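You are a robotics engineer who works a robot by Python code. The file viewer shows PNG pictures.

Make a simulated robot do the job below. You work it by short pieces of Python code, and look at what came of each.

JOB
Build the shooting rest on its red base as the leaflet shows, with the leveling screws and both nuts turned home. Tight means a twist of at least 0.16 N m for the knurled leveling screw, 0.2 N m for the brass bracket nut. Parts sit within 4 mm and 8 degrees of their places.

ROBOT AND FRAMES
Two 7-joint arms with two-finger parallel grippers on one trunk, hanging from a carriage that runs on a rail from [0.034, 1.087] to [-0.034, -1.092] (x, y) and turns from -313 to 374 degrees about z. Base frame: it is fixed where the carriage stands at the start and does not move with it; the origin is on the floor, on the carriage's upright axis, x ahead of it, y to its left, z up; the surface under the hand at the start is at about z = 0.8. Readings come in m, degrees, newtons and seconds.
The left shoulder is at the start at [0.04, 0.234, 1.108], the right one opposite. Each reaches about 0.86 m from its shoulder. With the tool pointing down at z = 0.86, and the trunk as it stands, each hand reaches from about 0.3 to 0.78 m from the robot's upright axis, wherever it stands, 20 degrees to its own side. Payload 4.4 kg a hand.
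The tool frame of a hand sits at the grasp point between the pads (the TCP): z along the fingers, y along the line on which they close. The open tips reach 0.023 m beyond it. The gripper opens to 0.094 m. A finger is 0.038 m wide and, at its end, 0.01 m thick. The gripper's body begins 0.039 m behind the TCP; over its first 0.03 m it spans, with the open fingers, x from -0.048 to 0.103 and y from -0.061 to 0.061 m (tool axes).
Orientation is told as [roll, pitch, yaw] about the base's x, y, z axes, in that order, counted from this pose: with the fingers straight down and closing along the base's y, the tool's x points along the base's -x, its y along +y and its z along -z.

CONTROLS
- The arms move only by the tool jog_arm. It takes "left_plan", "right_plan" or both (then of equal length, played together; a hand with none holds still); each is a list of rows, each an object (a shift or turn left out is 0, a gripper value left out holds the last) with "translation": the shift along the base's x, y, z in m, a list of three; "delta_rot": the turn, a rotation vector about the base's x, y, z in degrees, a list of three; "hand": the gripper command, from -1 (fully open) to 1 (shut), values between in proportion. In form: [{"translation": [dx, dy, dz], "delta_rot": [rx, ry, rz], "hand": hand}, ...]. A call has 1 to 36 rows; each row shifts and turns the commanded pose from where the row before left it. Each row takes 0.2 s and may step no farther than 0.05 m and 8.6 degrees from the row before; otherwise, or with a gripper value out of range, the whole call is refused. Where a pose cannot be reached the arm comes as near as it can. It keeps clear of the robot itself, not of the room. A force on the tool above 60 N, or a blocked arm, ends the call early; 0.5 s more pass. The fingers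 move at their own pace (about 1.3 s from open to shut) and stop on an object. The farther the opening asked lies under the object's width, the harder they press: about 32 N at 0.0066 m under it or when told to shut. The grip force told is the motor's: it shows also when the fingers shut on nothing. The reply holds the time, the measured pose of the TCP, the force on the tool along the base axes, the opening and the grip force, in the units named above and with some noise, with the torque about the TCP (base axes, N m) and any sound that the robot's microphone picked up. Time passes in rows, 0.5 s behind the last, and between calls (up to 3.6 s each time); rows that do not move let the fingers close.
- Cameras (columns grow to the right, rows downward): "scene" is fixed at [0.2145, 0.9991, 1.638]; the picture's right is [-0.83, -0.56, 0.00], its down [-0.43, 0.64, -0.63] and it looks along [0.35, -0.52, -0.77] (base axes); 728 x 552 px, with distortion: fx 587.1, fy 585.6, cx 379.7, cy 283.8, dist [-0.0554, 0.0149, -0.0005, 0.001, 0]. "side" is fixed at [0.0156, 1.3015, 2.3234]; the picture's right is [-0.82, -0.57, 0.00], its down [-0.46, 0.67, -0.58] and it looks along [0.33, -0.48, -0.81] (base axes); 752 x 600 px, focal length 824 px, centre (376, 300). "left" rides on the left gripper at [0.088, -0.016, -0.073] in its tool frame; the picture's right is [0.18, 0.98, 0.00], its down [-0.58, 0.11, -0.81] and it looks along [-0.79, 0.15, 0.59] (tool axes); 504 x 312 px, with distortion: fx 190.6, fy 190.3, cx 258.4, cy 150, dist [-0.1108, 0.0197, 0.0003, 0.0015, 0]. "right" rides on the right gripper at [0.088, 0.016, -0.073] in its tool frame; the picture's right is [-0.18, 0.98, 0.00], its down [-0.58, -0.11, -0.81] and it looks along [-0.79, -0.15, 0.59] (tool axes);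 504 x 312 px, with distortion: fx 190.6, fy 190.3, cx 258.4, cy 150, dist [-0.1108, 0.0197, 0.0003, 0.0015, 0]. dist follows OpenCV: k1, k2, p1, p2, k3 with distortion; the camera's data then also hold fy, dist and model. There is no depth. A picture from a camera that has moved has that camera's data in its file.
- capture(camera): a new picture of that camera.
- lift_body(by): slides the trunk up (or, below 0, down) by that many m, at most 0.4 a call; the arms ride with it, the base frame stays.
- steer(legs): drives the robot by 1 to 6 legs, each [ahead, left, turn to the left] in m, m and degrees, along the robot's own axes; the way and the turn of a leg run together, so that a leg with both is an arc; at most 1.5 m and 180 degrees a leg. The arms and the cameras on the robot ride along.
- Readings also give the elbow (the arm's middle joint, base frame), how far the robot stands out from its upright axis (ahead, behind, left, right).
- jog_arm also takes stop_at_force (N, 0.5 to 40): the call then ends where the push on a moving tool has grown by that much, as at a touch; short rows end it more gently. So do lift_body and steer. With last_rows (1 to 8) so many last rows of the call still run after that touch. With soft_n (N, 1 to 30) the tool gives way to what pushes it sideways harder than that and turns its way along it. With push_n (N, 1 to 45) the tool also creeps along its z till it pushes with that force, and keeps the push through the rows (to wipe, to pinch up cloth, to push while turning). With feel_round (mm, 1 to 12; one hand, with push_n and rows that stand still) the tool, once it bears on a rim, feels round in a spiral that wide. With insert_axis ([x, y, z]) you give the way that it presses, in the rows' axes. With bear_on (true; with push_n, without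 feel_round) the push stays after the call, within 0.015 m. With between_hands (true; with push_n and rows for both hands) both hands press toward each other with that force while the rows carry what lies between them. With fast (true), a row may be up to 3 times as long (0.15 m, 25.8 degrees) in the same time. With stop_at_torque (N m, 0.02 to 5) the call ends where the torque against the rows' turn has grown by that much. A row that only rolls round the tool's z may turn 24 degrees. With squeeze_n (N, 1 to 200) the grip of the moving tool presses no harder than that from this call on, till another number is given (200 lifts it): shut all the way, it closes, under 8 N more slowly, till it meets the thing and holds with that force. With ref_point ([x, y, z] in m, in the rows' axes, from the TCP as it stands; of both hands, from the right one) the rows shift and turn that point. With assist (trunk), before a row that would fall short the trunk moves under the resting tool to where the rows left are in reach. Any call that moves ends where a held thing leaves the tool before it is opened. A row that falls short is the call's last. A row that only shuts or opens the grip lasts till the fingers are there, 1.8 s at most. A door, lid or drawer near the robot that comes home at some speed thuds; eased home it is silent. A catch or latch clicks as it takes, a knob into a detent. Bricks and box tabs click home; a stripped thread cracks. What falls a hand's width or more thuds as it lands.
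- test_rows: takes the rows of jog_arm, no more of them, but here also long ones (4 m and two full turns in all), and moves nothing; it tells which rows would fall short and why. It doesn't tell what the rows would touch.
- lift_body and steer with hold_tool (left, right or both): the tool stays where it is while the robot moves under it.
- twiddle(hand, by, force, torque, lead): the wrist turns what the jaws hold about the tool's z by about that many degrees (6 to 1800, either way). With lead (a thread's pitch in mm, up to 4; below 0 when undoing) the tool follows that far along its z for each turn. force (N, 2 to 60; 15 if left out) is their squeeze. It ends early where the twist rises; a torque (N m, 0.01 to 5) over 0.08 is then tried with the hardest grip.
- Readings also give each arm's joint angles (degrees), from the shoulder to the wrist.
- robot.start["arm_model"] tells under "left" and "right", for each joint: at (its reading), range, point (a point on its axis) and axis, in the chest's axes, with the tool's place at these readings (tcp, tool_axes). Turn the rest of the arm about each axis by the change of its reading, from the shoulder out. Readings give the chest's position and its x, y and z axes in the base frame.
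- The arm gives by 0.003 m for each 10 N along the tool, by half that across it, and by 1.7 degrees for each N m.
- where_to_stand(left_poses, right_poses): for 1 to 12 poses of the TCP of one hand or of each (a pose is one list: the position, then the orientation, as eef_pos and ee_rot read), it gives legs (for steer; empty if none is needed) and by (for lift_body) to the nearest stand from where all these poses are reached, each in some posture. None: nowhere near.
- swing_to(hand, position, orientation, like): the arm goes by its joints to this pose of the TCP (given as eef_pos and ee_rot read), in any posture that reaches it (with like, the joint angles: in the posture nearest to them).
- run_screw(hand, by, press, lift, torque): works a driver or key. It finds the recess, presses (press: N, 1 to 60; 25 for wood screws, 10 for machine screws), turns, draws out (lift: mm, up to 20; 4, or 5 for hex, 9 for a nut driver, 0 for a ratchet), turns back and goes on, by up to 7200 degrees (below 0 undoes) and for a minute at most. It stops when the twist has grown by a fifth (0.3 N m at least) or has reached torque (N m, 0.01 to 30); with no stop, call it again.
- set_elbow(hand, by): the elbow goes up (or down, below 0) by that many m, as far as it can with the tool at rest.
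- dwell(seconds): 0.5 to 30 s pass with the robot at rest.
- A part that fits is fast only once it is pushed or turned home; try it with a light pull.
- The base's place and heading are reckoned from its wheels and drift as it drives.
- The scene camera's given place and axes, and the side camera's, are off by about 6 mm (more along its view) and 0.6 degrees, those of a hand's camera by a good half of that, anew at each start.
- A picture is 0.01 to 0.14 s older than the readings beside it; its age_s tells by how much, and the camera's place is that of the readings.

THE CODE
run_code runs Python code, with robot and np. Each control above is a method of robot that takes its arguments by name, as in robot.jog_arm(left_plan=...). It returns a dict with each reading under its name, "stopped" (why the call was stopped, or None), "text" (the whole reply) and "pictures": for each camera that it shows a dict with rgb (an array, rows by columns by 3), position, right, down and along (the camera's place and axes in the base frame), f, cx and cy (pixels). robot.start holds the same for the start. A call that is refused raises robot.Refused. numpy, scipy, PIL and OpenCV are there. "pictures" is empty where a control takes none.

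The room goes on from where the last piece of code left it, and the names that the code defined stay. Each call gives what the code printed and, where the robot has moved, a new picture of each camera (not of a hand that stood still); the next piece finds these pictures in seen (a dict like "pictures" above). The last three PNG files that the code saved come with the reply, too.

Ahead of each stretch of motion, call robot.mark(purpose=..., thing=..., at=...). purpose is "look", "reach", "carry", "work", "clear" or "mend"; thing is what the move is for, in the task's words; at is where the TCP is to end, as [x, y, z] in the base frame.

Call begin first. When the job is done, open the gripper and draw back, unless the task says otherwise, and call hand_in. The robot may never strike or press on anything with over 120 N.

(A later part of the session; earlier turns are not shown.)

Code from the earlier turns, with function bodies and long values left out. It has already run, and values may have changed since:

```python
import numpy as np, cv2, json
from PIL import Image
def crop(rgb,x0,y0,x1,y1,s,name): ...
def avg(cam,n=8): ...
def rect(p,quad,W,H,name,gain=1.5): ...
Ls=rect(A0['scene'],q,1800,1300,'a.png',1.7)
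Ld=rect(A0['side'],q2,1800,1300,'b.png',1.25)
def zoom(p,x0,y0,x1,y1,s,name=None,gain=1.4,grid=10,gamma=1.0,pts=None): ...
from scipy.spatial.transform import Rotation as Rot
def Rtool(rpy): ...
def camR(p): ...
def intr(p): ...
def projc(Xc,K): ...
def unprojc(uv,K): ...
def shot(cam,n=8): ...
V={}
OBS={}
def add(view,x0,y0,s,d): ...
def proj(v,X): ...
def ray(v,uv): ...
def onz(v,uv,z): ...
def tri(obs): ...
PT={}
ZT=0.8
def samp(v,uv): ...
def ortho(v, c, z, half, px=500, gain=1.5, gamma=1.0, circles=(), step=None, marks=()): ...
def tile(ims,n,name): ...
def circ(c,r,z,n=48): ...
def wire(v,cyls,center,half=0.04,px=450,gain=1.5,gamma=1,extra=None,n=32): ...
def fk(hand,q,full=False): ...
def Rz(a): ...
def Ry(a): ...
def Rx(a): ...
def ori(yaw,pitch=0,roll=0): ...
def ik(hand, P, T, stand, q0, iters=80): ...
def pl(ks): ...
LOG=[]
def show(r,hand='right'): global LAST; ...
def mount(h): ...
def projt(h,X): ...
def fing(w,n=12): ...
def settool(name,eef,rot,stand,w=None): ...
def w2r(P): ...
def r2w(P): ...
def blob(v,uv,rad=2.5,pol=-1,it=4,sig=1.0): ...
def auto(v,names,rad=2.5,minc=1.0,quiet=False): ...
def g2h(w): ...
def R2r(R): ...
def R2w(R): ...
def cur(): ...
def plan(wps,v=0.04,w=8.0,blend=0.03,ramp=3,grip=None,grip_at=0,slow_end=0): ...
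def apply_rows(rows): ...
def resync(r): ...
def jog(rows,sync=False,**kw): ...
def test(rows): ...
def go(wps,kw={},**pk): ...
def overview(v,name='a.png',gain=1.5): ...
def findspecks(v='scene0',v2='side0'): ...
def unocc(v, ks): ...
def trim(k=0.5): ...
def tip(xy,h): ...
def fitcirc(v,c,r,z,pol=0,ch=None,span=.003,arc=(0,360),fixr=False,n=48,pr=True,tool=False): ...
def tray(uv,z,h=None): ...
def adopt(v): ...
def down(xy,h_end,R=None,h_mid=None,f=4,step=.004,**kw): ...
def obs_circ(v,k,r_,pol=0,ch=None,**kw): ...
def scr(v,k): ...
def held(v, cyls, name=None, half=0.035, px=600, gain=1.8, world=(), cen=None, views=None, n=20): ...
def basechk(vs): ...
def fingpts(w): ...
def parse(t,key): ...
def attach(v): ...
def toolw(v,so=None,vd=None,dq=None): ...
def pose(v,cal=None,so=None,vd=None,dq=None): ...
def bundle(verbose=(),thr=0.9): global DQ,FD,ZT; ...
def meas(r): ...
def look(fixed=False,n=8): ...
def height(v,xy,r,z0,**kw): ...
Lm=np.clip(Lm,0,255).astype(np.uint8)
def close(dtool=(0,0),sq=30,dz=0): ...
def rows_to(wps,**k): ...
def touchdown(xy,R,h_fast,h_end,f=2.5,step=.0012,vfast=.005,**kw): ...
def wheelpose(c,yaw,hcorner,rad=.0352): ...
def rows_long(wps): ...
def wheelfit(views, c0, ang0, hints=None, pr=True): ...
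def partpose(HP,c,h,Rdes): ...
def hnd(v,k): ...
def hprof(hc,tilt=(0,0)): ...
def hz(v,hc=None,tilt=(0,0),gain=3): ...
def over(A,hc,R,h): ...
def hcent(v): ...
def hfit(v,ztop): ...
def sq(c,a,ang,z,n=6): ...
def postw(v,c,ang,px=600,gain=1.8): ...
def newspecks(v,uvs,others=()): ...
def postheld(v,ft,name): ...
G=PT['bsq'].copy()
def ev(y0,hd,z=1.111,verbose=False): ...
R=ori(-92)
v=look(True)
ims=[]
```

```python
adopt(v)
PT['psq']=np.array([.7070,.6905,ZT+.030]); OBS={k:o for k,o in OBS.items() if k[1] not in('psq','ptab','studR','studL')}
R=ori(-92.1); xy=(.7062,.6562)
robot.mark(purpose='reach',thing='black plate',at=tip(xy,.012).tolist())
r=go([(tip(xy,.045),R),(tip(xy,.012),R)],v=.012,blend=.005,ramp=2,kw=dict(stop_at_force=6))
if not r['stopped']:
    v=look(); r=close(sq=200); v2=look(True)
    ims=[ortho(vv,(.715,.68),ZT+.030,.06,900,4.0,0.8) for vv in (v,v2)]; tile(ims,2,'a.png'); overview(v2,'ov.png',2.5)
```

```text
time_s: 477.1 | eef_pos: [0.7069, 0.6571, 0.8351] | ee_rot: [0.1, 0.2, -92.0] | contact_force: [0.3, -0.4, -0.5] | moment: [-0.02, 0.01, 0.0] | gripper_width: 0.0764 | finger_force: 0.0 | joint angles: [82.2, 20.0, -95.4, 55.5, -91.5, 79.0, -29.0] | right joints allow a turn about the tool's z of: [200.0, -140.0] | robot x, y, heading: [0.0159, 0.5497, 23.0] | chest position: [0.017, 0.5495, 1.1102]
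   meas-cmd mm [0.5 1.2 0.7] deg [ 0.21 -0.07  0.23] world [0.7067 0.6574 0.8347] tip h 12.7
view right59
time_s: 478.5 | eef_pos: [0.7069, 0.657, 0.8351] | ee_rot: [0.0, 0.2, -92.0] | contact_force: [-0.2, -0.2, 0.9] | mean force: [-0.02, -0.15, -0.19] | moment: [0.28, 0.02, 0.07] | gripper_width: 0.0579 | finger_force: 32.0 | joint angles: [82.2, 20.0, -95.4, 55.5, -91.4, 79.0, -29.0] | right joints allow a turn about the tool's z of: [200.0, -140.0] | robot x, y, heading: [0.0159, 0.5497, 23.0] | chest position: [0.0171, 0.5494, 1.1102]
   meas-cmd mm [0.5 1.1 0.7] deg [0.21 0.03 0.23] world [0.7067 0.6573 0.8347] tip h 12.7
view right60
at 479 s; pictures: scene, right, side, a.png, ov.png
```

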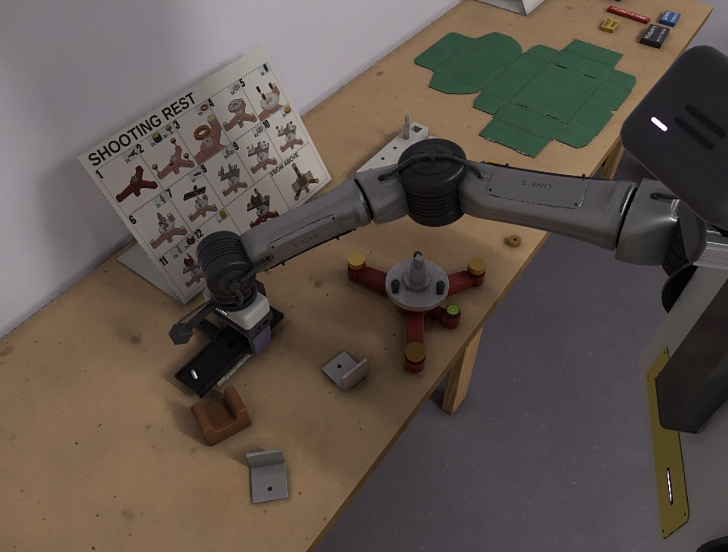

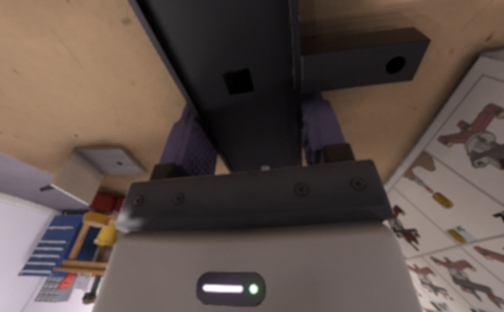

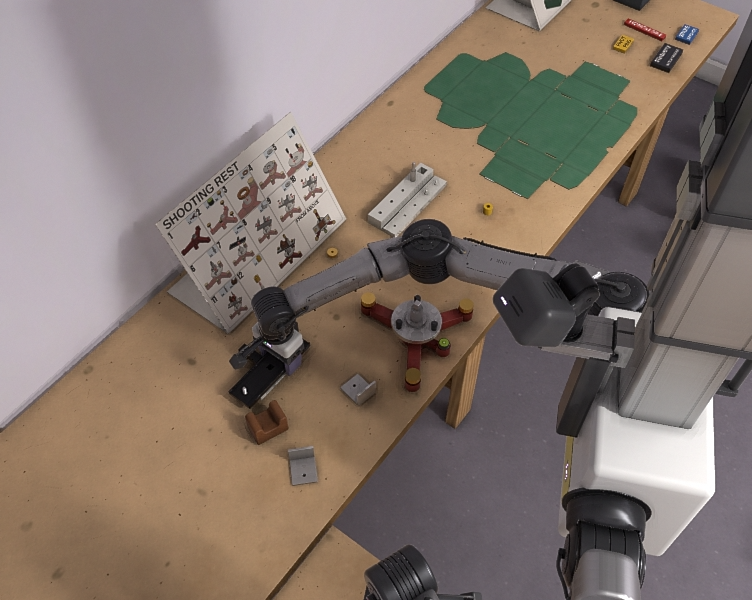

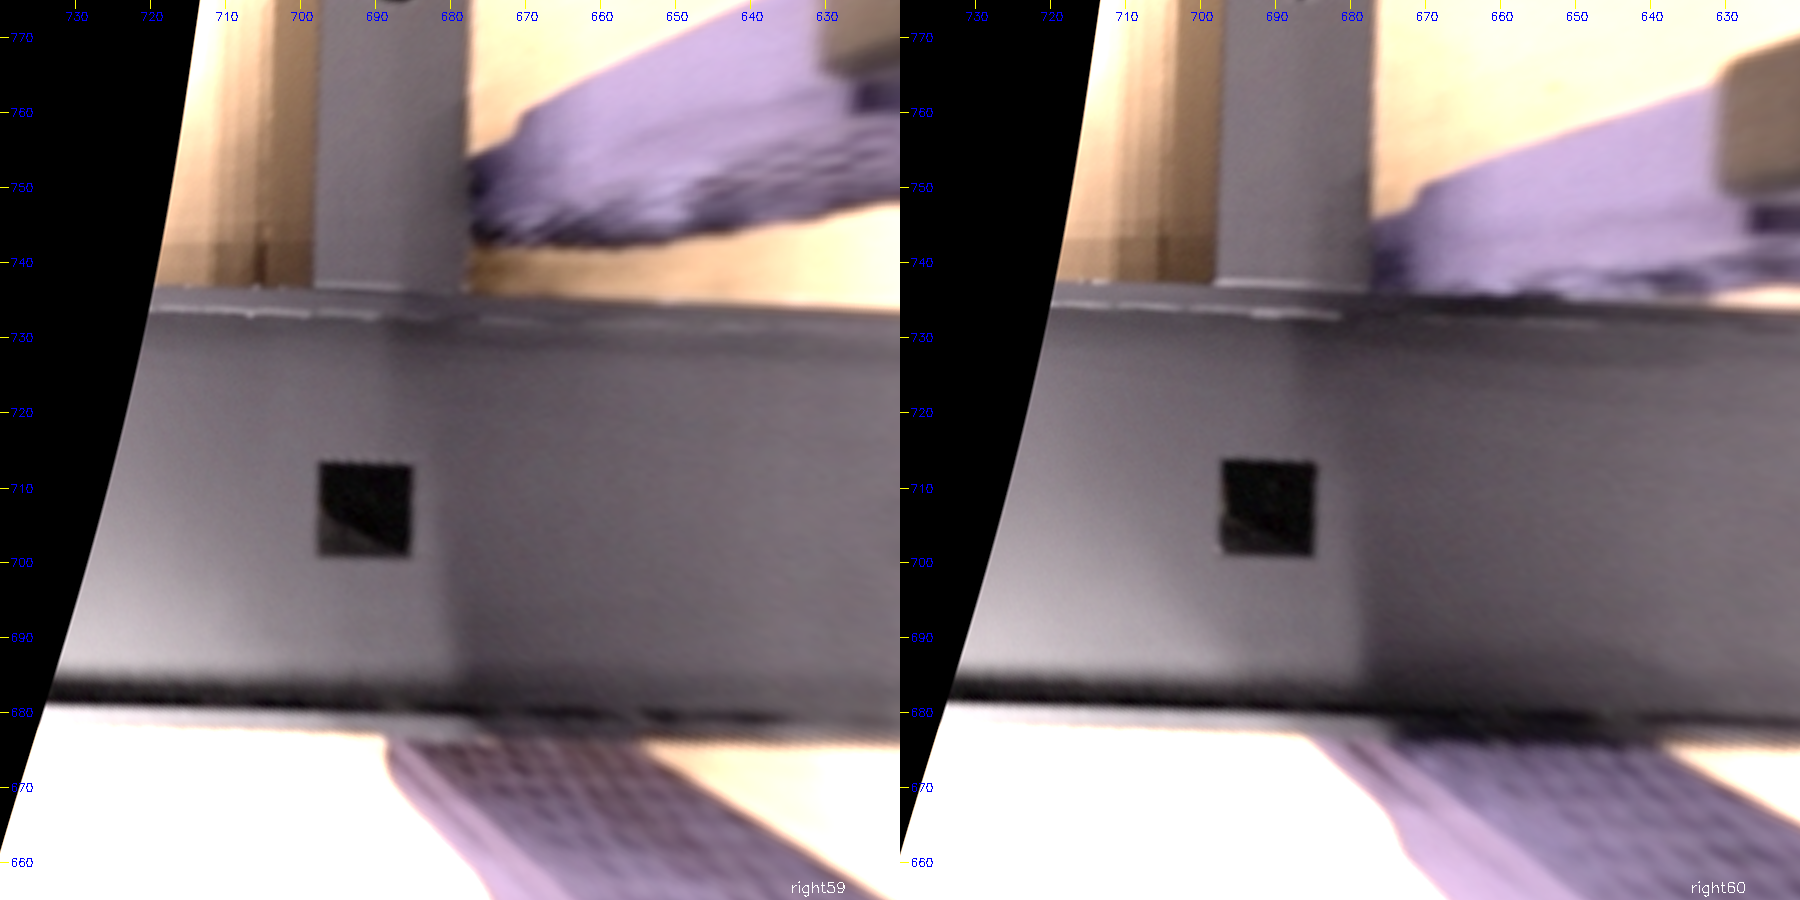

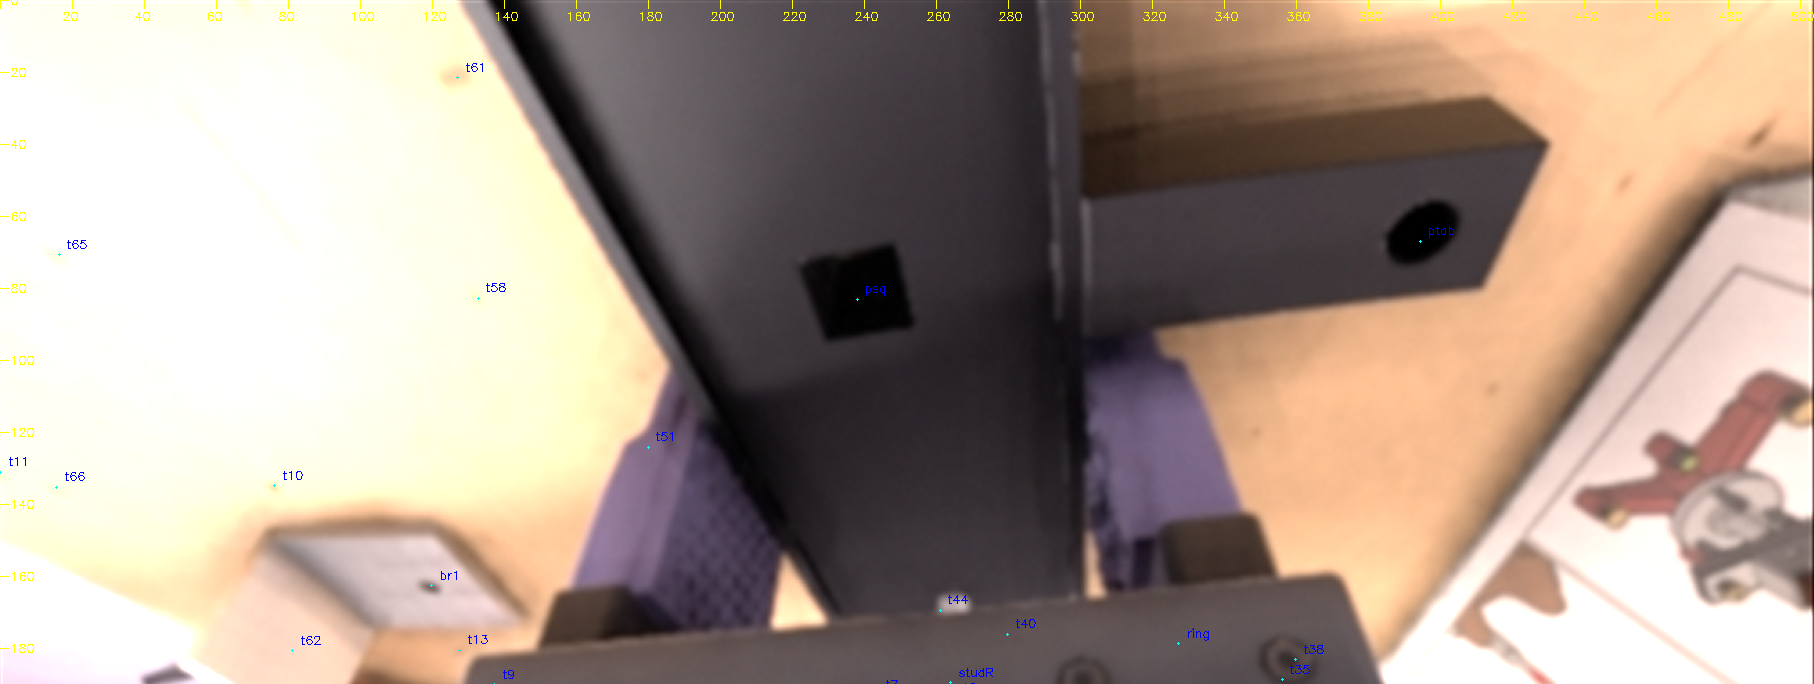

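```python
for vv in ('right59','right60'): auto(vv,['t65','t58','t66','t10','t40','t61'],2.8,0.8)
bundle(())
from scipy.ndimage import map_coordinates
def prof(v,P0,P1,n=200):
    X=np.linspace(P0,P1,n); uv=proj(v,X); im=V[v]['f32'].mean(2)
    return X,map_coordinates(im,[uv[:,1],uv[:,0]],order=3)
def edge(v,P0,P1,n=200,sg=0):
    X,p=prof(v,np.array(P0,float),np.array(P1,float),n); p=p**2.2; g=np.gradient(p); g=np.abs(g) if sg==0 else np.maximum(sg*g,0); i=g.argmax(); w=g*(g>.4*g[i]); 
    return (X*w[:,None]).sum(0)/w.sum()
for h in (.030,.033,.036):
  for vv in ('right58','right59'):
    z=ZT+h; a=[edge(vv,(.728,y,z),(.745,y,z))[0] for y in ((.63,.65,.67) if vv=='right58' else (.64,.65,.67))]; b=[edge(vv,(.685,y,z),(.668,y,z))[0] for y in (.70,.71)]
    print(h,vv,np.round(a,4),np.round(b,4))
ims=[]
for vv in ('scene60','side60'):
    c=np.array([.69,.665,ZT+.02]); u=proj(vv,c); C,R_=pose(vv); hp=.06*V[vv]['K'][0]/((c-C)@R_)[2]
    ims.append(zoom(V[vv],u[0]-hp,u[1]-hp,u[0]+hp,u[1]+hp,450/hp,None,2.2,0,1)[:900,:900])
tile(ims,2,'b.png')
print([ [l for l in t.split('\n') if l.startswith(('time','right_gripper','right_finger'))] for t in LOG if 'right_finger_force: 3' in t or 'right_finger_force: 2' in t][::3])
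```

```text
right59 t58(3.2,0.4) t10(5.8,0.2) t61(6.7,0.9)
right60 t58(3.2,0.4) t10(5.6,0.6) t61(6.9,1.0)
  res right58 t6 [-0.96  0.08]
ZT 0.7990 cost 382.8 camR [3.1 2.7 2. ] [-0.07  0.21  0.19] DQ [-0.03 -0.02 -0.02 -0.04  0.04 -0.03  0.01]
stand [ 0.2 -1.6] 0.14 last view d right60 [ 0.  -0.1 -0.2] [ 0.01 -0.05 -0.  ]
0.03 right58 [0.7346 0.7354 0.7358] [0.6776 0.6779]
0.03 right59 [0.7394 0.7383 0.741 ] [0.677  0.6773]
0.033 right58 [0.7343 0.7363 0.7359] [0.6787 0.679 ]
0.033 right59 [0.7387 0.7388 0.7416] [0.6787 0.6792]
0.036 right58 [0.7342 0.7372 0.7374] [0.6797 0.68  ]
0.036 right59 [0.7387 0.7388 0.7386] [0.6807 0.6811]
[['time_s: 31.2', 'right_gripper_width: 0.0305', 'right_finger_force: 31.4'], ['time_s: 137.6', 'right_gripper_width: 0.0308', 'right_finger_force: 32.1'], ['time_s: 249.0', 'right_gripper_width: 0.031', 'right_finger_force: 31.5'], ['time_s: 371.1', 'right_gripper_width: 0.0559', 'right_finger_force: 31.5'], ['time_s: 378.0', 'right_gripper_width: 0.0559', 'right_finger_force: 31.8'], ['time_s: 393.3', 'right_gripper_width: 0.036', 'right_finger_force: 30.8'], ['time_s: 453.5', 'right_gripper_width: 0.0116', 'right_finger_force: 31.4'], ['time_s: 462.2', 'right_gripper_width: 0.0115', 'right_finger_force: 32.0']]
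at 479 s; pictures: b.png
```

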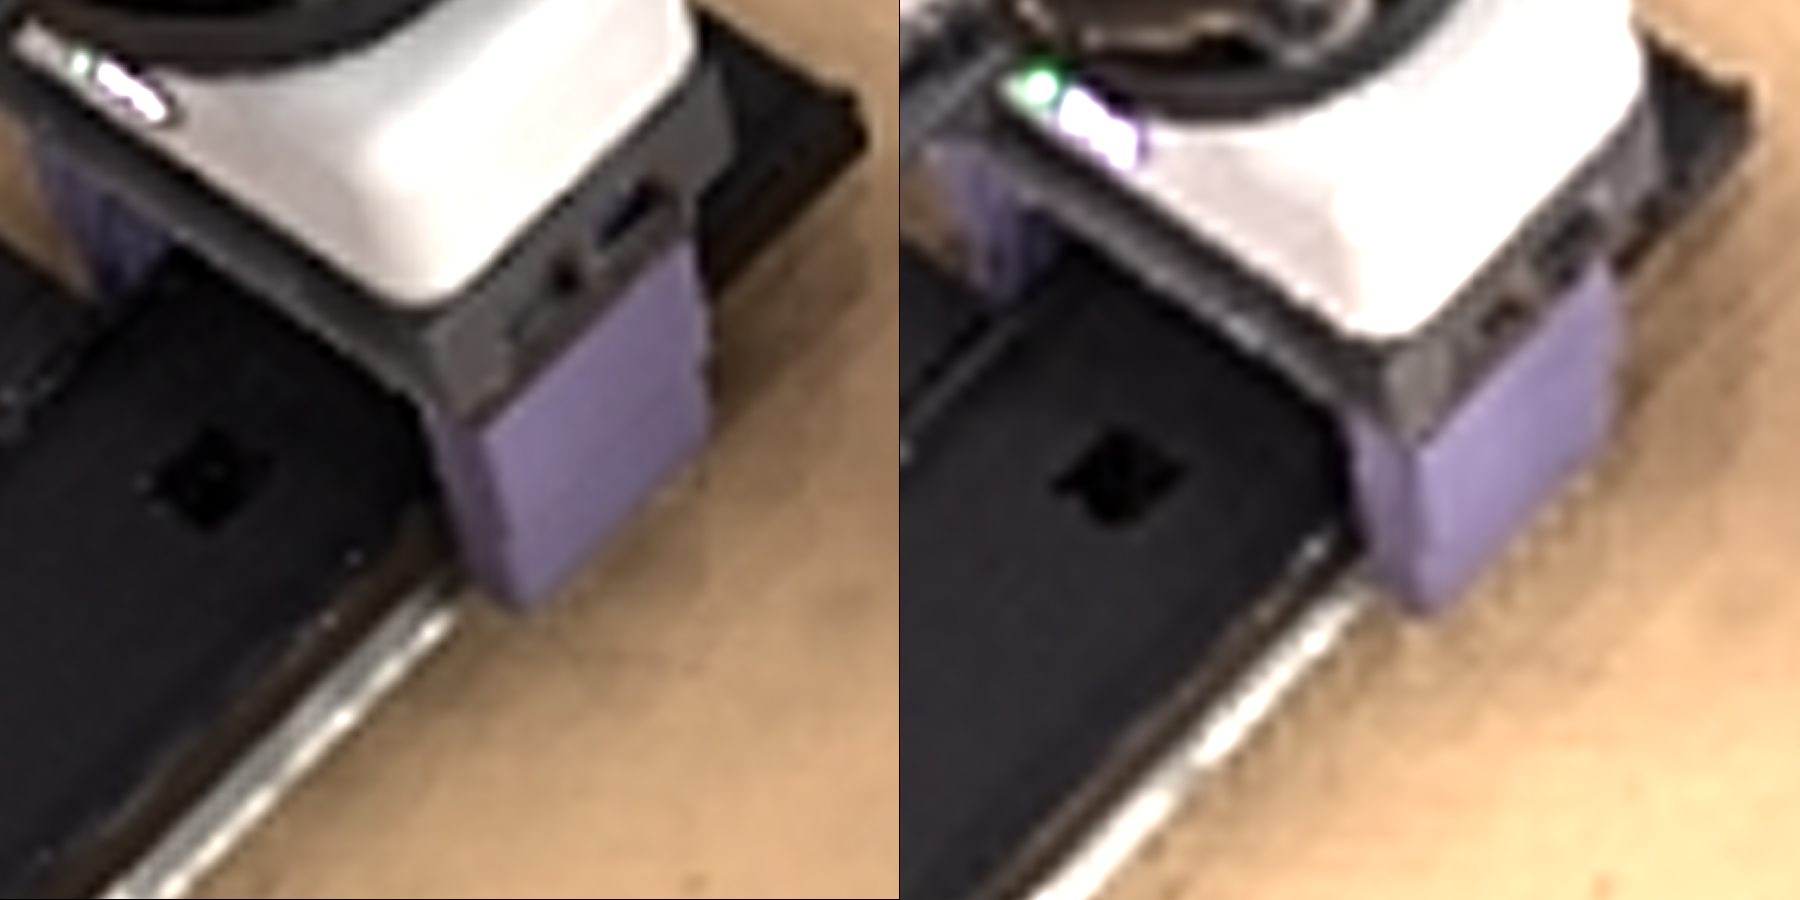

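```python
def sqhole(v,c,z,a=.0125,ang=0):
    R=Rz(ang); out=[]
    for ax in (0,1):
        e=[]
        for s in (1,-1):
            u=R[:,ax]*s; w=R[:,1-ax]; C_=np.r_[c[:2],z]
            e.append(np.mean([(edge(v,C_+u*(a/2-.002)+w*t,C_+u*(a/2+.002)+w*t,60,1)-C_)@R[:,ax] for t in (-.003,0,.003)]))
        out.append(e)
    out=np.array(out); cc=np.r_[c[:2],z]+R[:,:2]@out.mean(1); return cc,out[:,0]-out[:,1]
for vv in ('right58','right59','right60'):
    for h in (.029,.030,.031): print(vv,h,*[x.round(4) for x in sqhole(vv,PT['psq'],ZT+h,ang=-2)])
c,_=sqhole('right60',PT['psq'],ZT+.030,ang=-2); P,T=toolw('right60'); HPl=T.T@(c-P); print('hole in tool',HPl)
adopt('right60'); P,T=cur()
R=ori(-89); tgt=np.r_[G[:2],0]-R@HPl; xy=tgt[:2]; print(xy)
robot.mark(purpose='carry',thing='black plate',at=tip(xy,.152).tolist())
rows=plan([(tip(P[:2],.07),T),(tip(P[:2]*.75+xy*.25,.165),R),(tip(xy,.165),R),(tip(xy,.152),R)],v=.03,blend=[.03,.05,.01],ramp=4,slow_end=1); print(len(rows))
test(rows)
```

```text
right58 0.029 [0.7068 0.69   0.828 ] [0.0135 0.0133]
right58 0.03 [0.707  0.6903 0.829 ] [0.0134 0.0131]
right58 0.031 [0.7071 0.6906 0.83  ] [0.0133 0.0128]
right59 0.029 [0.7067 0.6904 0.828 ] [0.0133 0.0134]
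right59 0.03 [0.707 0.691 0.829] [0.0132 0.0132]
right59 0.031 [0.7073 0.6916 0.83  ] [0.013 0.013]
right60 0.029 [0.7072 0.6902 0.828 ] [0.0135 0.0133]
right60 0.03 [0.7075 0.6908 0.829 ] [0.0132 0.0131]
right60 0.031 [0.7077 0.6915 0.83  ] [0.013  0.0129]
hole in tool [ 0.03406077 -0.00037263  0.00492698]
[0.51149889 0.39935989]
18
test: 18 every row is in reach
at 479 s; pictures: scene, side
```

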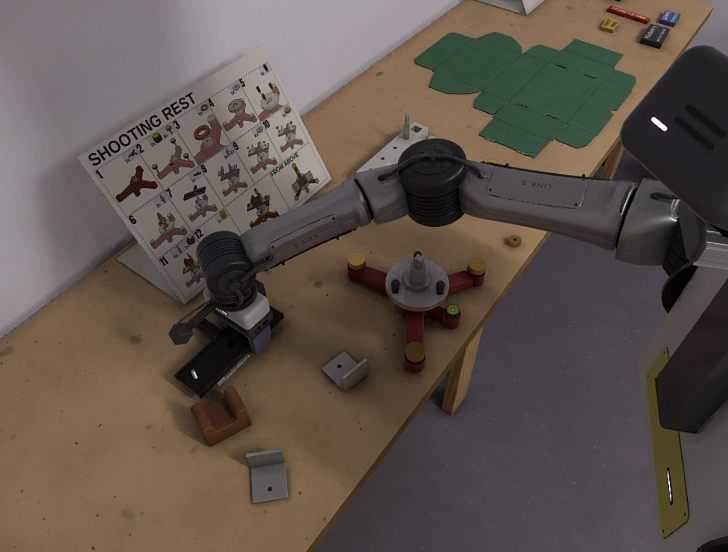

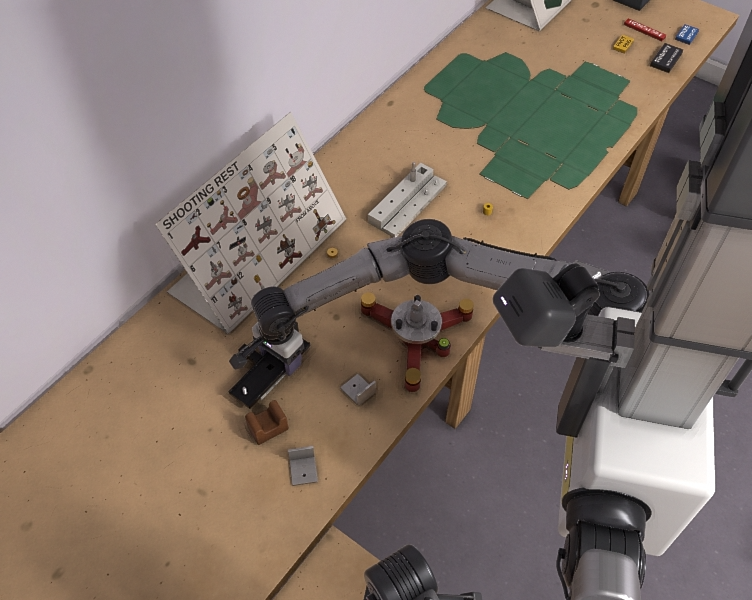

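```python
c,_=sqhole('right60',PT['psq'],ZT+.0287,ang=-2); P,T=toolw('right60'); HPl=T.T@(c-P); print('hole in tool',HPl)
P,T=cur(); xy=(np.r_[G[:2],0]-R@HPl)[:2]
robot.mark(purpose='carry',thing='black plate',at=tip(xy,.150).tolist())
r=go([(tip(P[:2],.07),T),(tip(P[:2]*.75+xy*.25,.165),R),(tip(xy,.165),R),(tip(xy,.150),R)],v=.03,blend=[.03,.05,.01],ramp=5,slow_end=0)
v=look(True); overview(v,'ov.png',2.2)
```

```text
hole in tool [ 0.03323161 -0.00066338  0.00622352]
time_s: 482.7 | eef_pos: [0.5102, 0.4015, 0.973] | ee_rot: [0.1, -0.3, -89.3] | contact_force: [-0.3, 1.0, -4.4] | moment: [-0.14, 0.01, 0.03] | gripper_width: 0.0579 | finger_force: 31.9 | joint angles: [95.7, 71.7, -92.2, 127.4, -86.8, 91.8, -12.2] | right joints allow a turn about the tool's z of: [180.0, -160.0] | robot x, y, heading: [0.0159, 0.5497, 23.0] | chest position: [0.0171, 0.5498, 1.1113]
   meas-cmd mm [-1.   1.   0.7] deg [-0.29 -0.03 -0.2 ] world [0.5107 0.4012 0.9727] tip h 150.7
view right61
at 483 s; pictures: scene, right, side, ov.png
```

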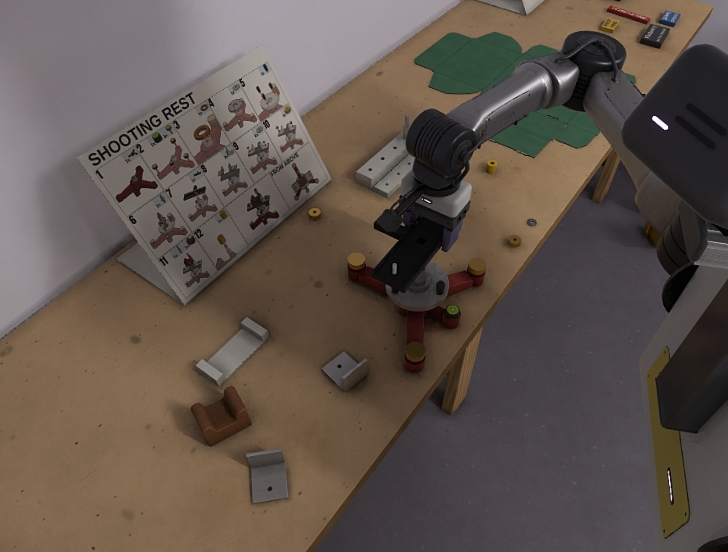

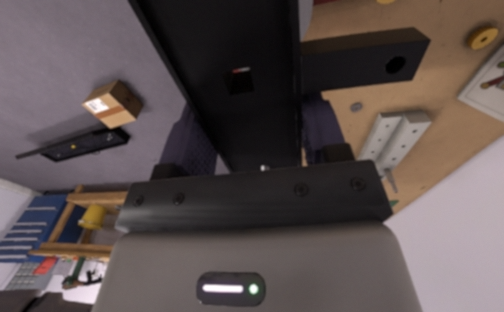

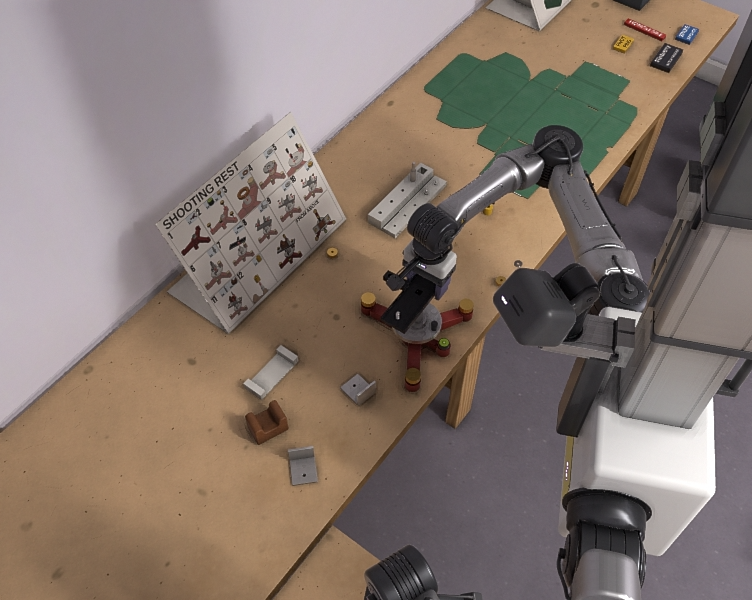

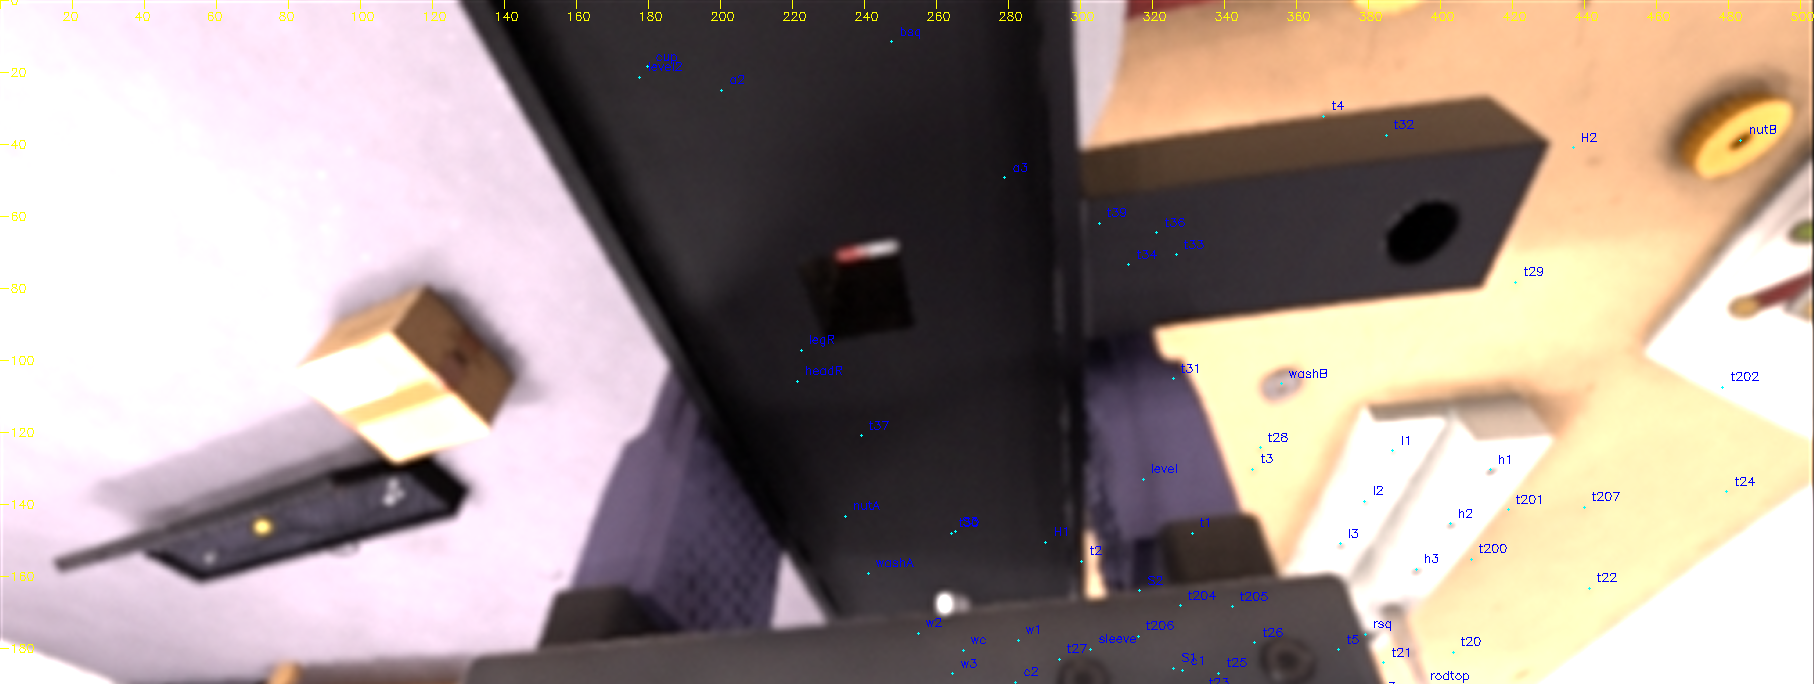

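```python
auto(v,['h1','h2','h3','l1','l2','t3','t28','t29'],2.5,1.0)
obs_circ(v,'washB',.009,span=.002) ; obs_circ(v,'nutB',.0125,span=.002) if False else None
bundle(())
P,T=toolw(v); hole=P+T@HPl; print('hole',hole,(G-hole)[:2]*1e3,np.degrees(Rot.from_matrix(T@ori(-89).T).as_rotvec()))
# depth of hole
uv=np.array([[872/3.6,257/3.6]])
for d in (.012,.014,.016,.018,.020):
    print(d,(proj(v,P+T@(HPl+[-.00625,0,d]))*3.6).round(0))
ims=[]
X=np.vstack([sq(G,.0118,1,ZT+.1225,4),sq(G,.0118,1,ZT+.1075,4)]); X2=sq(G,.008,1,ZT+.1265,3)
for vv in ('right57','scene57','side57'):
    c=np.r_[G[:2],ZT+.115]; u=proj(vv,c); C,R_=pose(vv); hp=.022*V[vv]['K'][0]/((c-C)@R_)[2]
    ims.append(zoom(V[vv],u[0]-hp,u[1]-hp,u[0]+hp,u[1]+hp,300/hp,None,1.7,0,1,[((0,255,255),proj(vv,X)),((255,0,0),proj(vv,X2))])[:600,:600])
k=v[5:]
X=P+sq(HPl,.0125,0,HPl[2],4)@T.T
for vv in (v,'scene'+k,'side'+k):
    c=hole; u=proj(vv,c); C,R_=pose(vv); hp=.03*V[vv]['K'][0]/((c-C)@R_)[2]
    ims.append(zoom(V[vv],u[0]-hp,u[1]-hp,u[0]+hp,u[1]+hp,300/hp,None,4,0,1,[((0,255,255),proj(vv,X))])[:600,:600])
tile(ims,3,'a.png')
```

```text
right61 h1(17.8,0.6) h2(15.8,0.6) h3(13.3,0.7) l1(11.8,0.6) l2(10.6,0.6) t3(2.2,0.5) t28(2.4,0.7) t29(2.0,0.6)
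right61 circle [0.6578 0.2466] r 10.59 mad 0.29
ZT 0.7990 cost 386.9 camR [3.1 2.7 2. ] [-0.07  0.21  0.19] DQ [-0.03 -0.02 -0.02 -0.04  0.04 -0.04  0.01]
stand [ 0.3 -1.4] 0.13 last view d right61 [ 0.1  0.1 -0.3] [ 0.1   0.05 -0.01]
hole [0.50961709 0.43381373 0.96624334] [ 0.91478319 -0.40475785] [-0.30258972 -0.00954245 -0.17311977]
0.012 [873. 285.]
0.014 [874. 277.]
0.016 [875. 270.]
0.018 [875. 263.]
0.02 [876. 256.]
at 483 s; pictures: a.png
```

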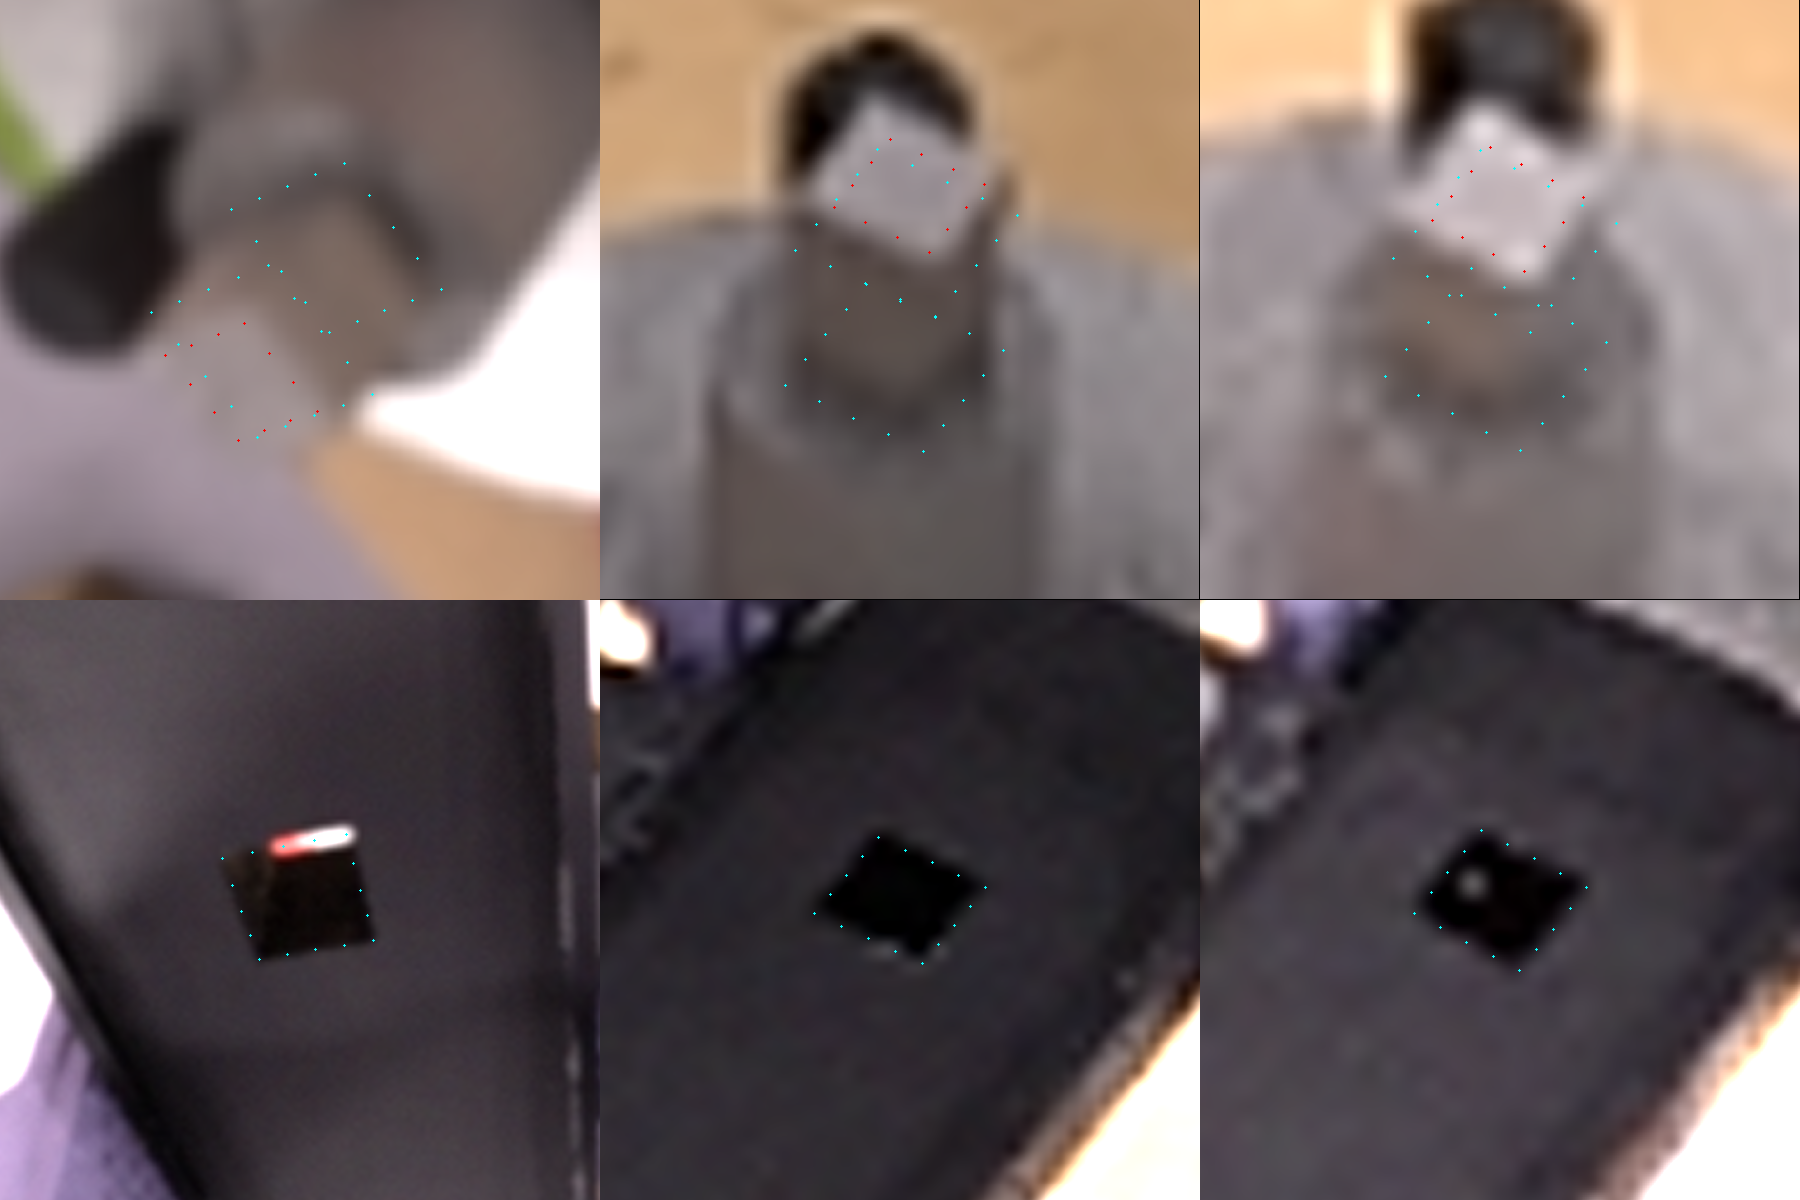

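```python
adopt(v); P,T=cur(); R=ori(-89)
TEN=G[:2]+[.0003,.0001]
xy=(np.r_[TEN,0]-R@(HPl+[0,0,.02]))[:2]; print(xy-P[:2])
robot.mark(purpose='carry',thing='black plate',at=tip(xy,.111).tolist())
rows=plan([(tip(xy,.140),R),(tip(xy,.133),R)],v=.004,blend=.003,ramp=1)+[{'translation':[0,0,-.0015]}]*4+[{'translation':[0,0,-.003]}]*5+[{'translation':[0,0,-.002]}]*4
r=jog(rows,stop_at_force=12)
```

```text
[ 0.00131615 -0.00033449]
time_s: 486.7 | eef_pos: [0.5116, 0.4003, 0.9354] | ee_rot: [0.1, 0.3, -89.1] | contact_force: [-0.7, -0.5, -2.0] | moment: [-0.09, 0.04, 0.04] | gripper_width: 0.0579 | finger_force: 31.8 | joint angles: [92.8, 72.0, -95.9, 127.3, -91.3, 86.4, -12.7] | right joints allow a turn about the tool's z of: [180.0, -160.0] | robot x, y, heading: [0.0159, 0.5497, 23.0] | chest position: [0.0172, 0.5498, 1.1113] | stopped in row 18 (right hand): the force on the tool changed by as much as was asked; the commanded pose now lies on the row's line, as far along as the tool got
STOPPED: stopped in row 18 (right hand): the force on the tool changed by as much as was asked; the commanded pose now lies on the row's line, as far along as the tool got
   meas-cmd mm [ 0.1 -0.2  9.1] deg [ 0.32 -0.02 -0.01] world [0.5122 0.4001 0.9351] tip h 113.1
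at 487 s; pictures: scene, right, side
```

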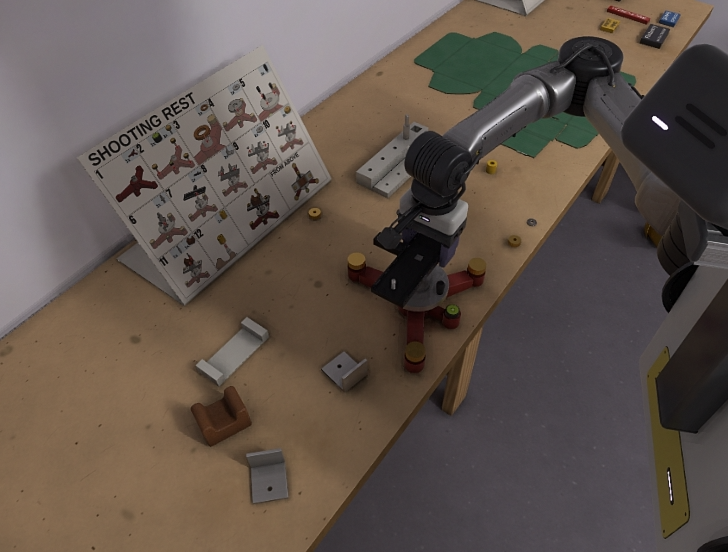

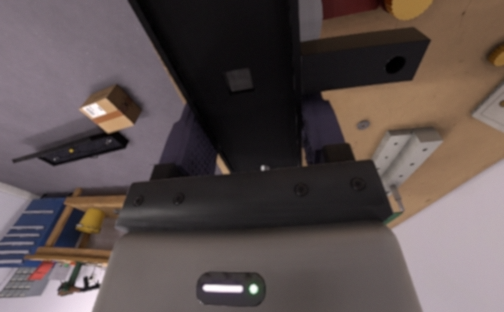

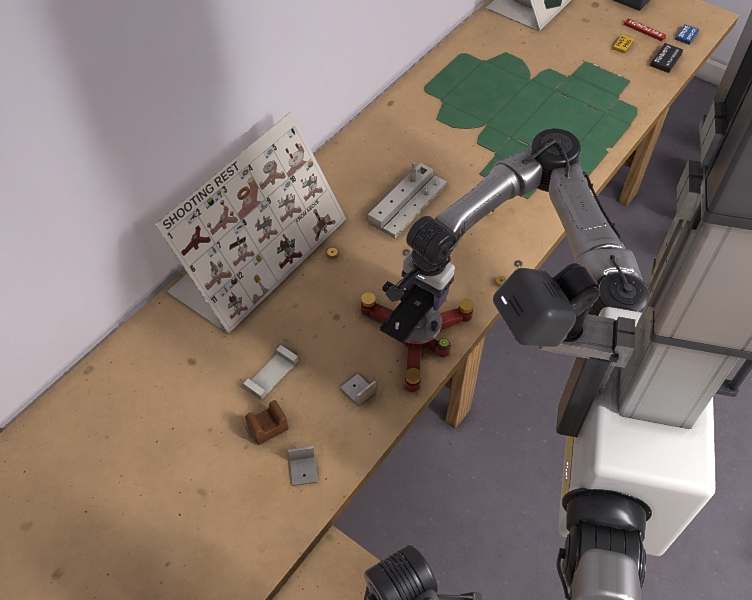

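```python
v=look(True)
auto(v,['h1','h2','h3','l1','l2','t3','t28','t29'],2.5,1.0); obs_circ(v,'washB',.009,span=.002); bundle(())
P,T=toolw(v); hole=P+T@HPl; print('hole',hole,(hole[2]-ZT)*1e3)
o=ortho(v,hole[:2],hole[2],.015,700,3.5)
k=v[5:]; ims=[o]
for vv in ('scene'+k,'side'+k):
    c=hole+[0,0,-.015]; u=proj(vv,c); C,R_=pose(vv); hp=.06*V[vv]['K'][0]/((c-C)@R_)[2]
    ims.append(zoom(V[vv],u[0]-hp,u[1]-hp,u[0]+hp,u[1]+hp,351/hp,None,2.5,0,1)[:700,:700])
tile(ims,3,'a.png'); print(pose(v)[0])
print([[l for l in t.split('\n') if 'sound' in l or 'snap' in l] for t in LOG if 'snap' in t or 'sound' in t])
```

```text
view right62
right62 h1(15.8,1.0) h2(14.0,1.1) h3(10.9,0.8) l1(14.6,1.0) l2(10.3,0.8) t28(2.4,0.8) t29(1.7,0.8)
right62 circle [0.6586 0.2456] r 11.60 mad 0.27
ZT 0.7990 cost 393.4 camR [3.1 2.7 2. ] [-0.06  0.21  0.19] DQ [-0.03 -0.02 -0.03 -0.05  0.04 -0.04  0.01]
stand [ 0.2 -1. ] 0.1 last view d right62 [-0.1  0.2 -0.5] [ 0.09  0.05 -0.08]
hole [0.51101317 0.43265155 0.92803697] 129.04393982651197
[0.52939786 0.48341358 1.00862565]
[['heard: snap'], ['heard: snap'], ['heard: snap']]
at 487 s; pictures: none, as the robot has not moved
```

View a.png

```text
The path a.png is not an absolute path, it should start with `/`. Maybe you meant /a.png?
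```

```python
print([i.shape for i in ims])
Image.fromarray(np.hstack([cv2.resize(np.array(i),(600,600)) for i in ims])).save('d.png')
```

```text
[(700, 700, 3), (700, 700, 3), (700, 700, 3)]
at 487 s; pictures: d.png
```

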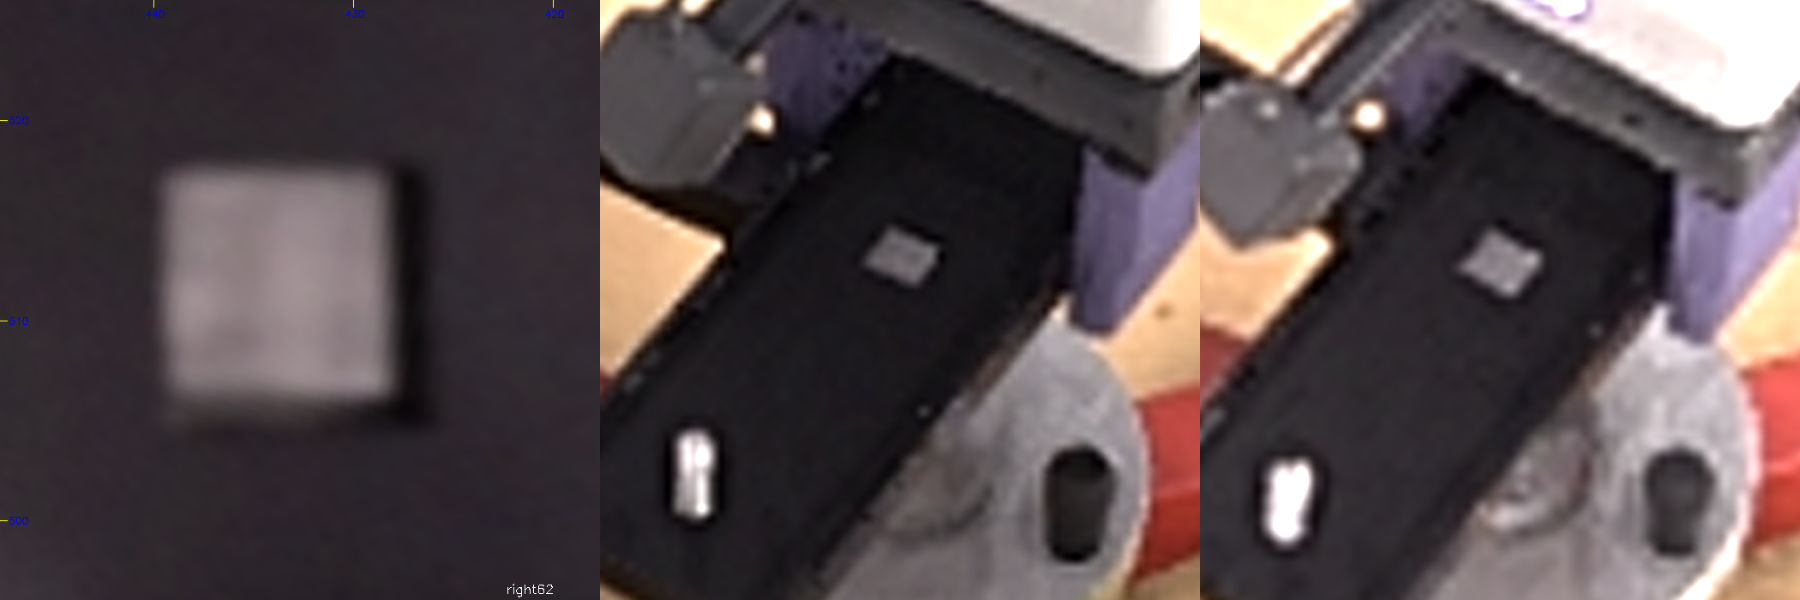

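```python
robot.mark(purpose='work',thing='black plate',at=tip(cur()[0][:2],.112).tolist())
r=jog([{'translation':[0,0,0]}]*4,push_n=16)
print([l for l in r['text'].split('\n') if 'heard' in l])
v=look(); P,T=toolw(v); hole=P+T@HPl; print('hole',hole,(hole[2]-ZT)*1e3)
o2=ortho(v,hole[:2],hole[2],.015,700,3.5); Image.fromarray(np.hstack([o,o2])).save('d.png')
```

```text
time_s: 487.7 | eef_pos: [0.5117, 0.4001, 0.9352] | ee_rot: [0.1, 0.9, -89.0] | contact_force: [-2.7, -1.8, 12.3] | mean force: [-2.79, -1.43, 9.21] | moment: [0.16, 0.12, 0.02] | gripper_width: 0.0579 | finger_force: 32.2 | joint angles: [92.5, 72.1, -95.7, 127.3, -91.3, 86.0, -12.9] | right joints allow a turn about the tool's z of: [180.0, -160.0] | robot x, y, heading: [0.0159, 0.5496, 23.0] | chest position: [0.0175, 0.5493, 1.1115]
   meas-cmd mm [ 0.1 -0.2 -0.2] deg [0.6  0.01 0.1 ] world [0.5122 0.4    0.9349] tip h 112.9
[]
view right63
hole [0.51106978 0.43253573 0.92809913] 129.1061022419332
at 488 s; pictures: scene, side, d.png
```

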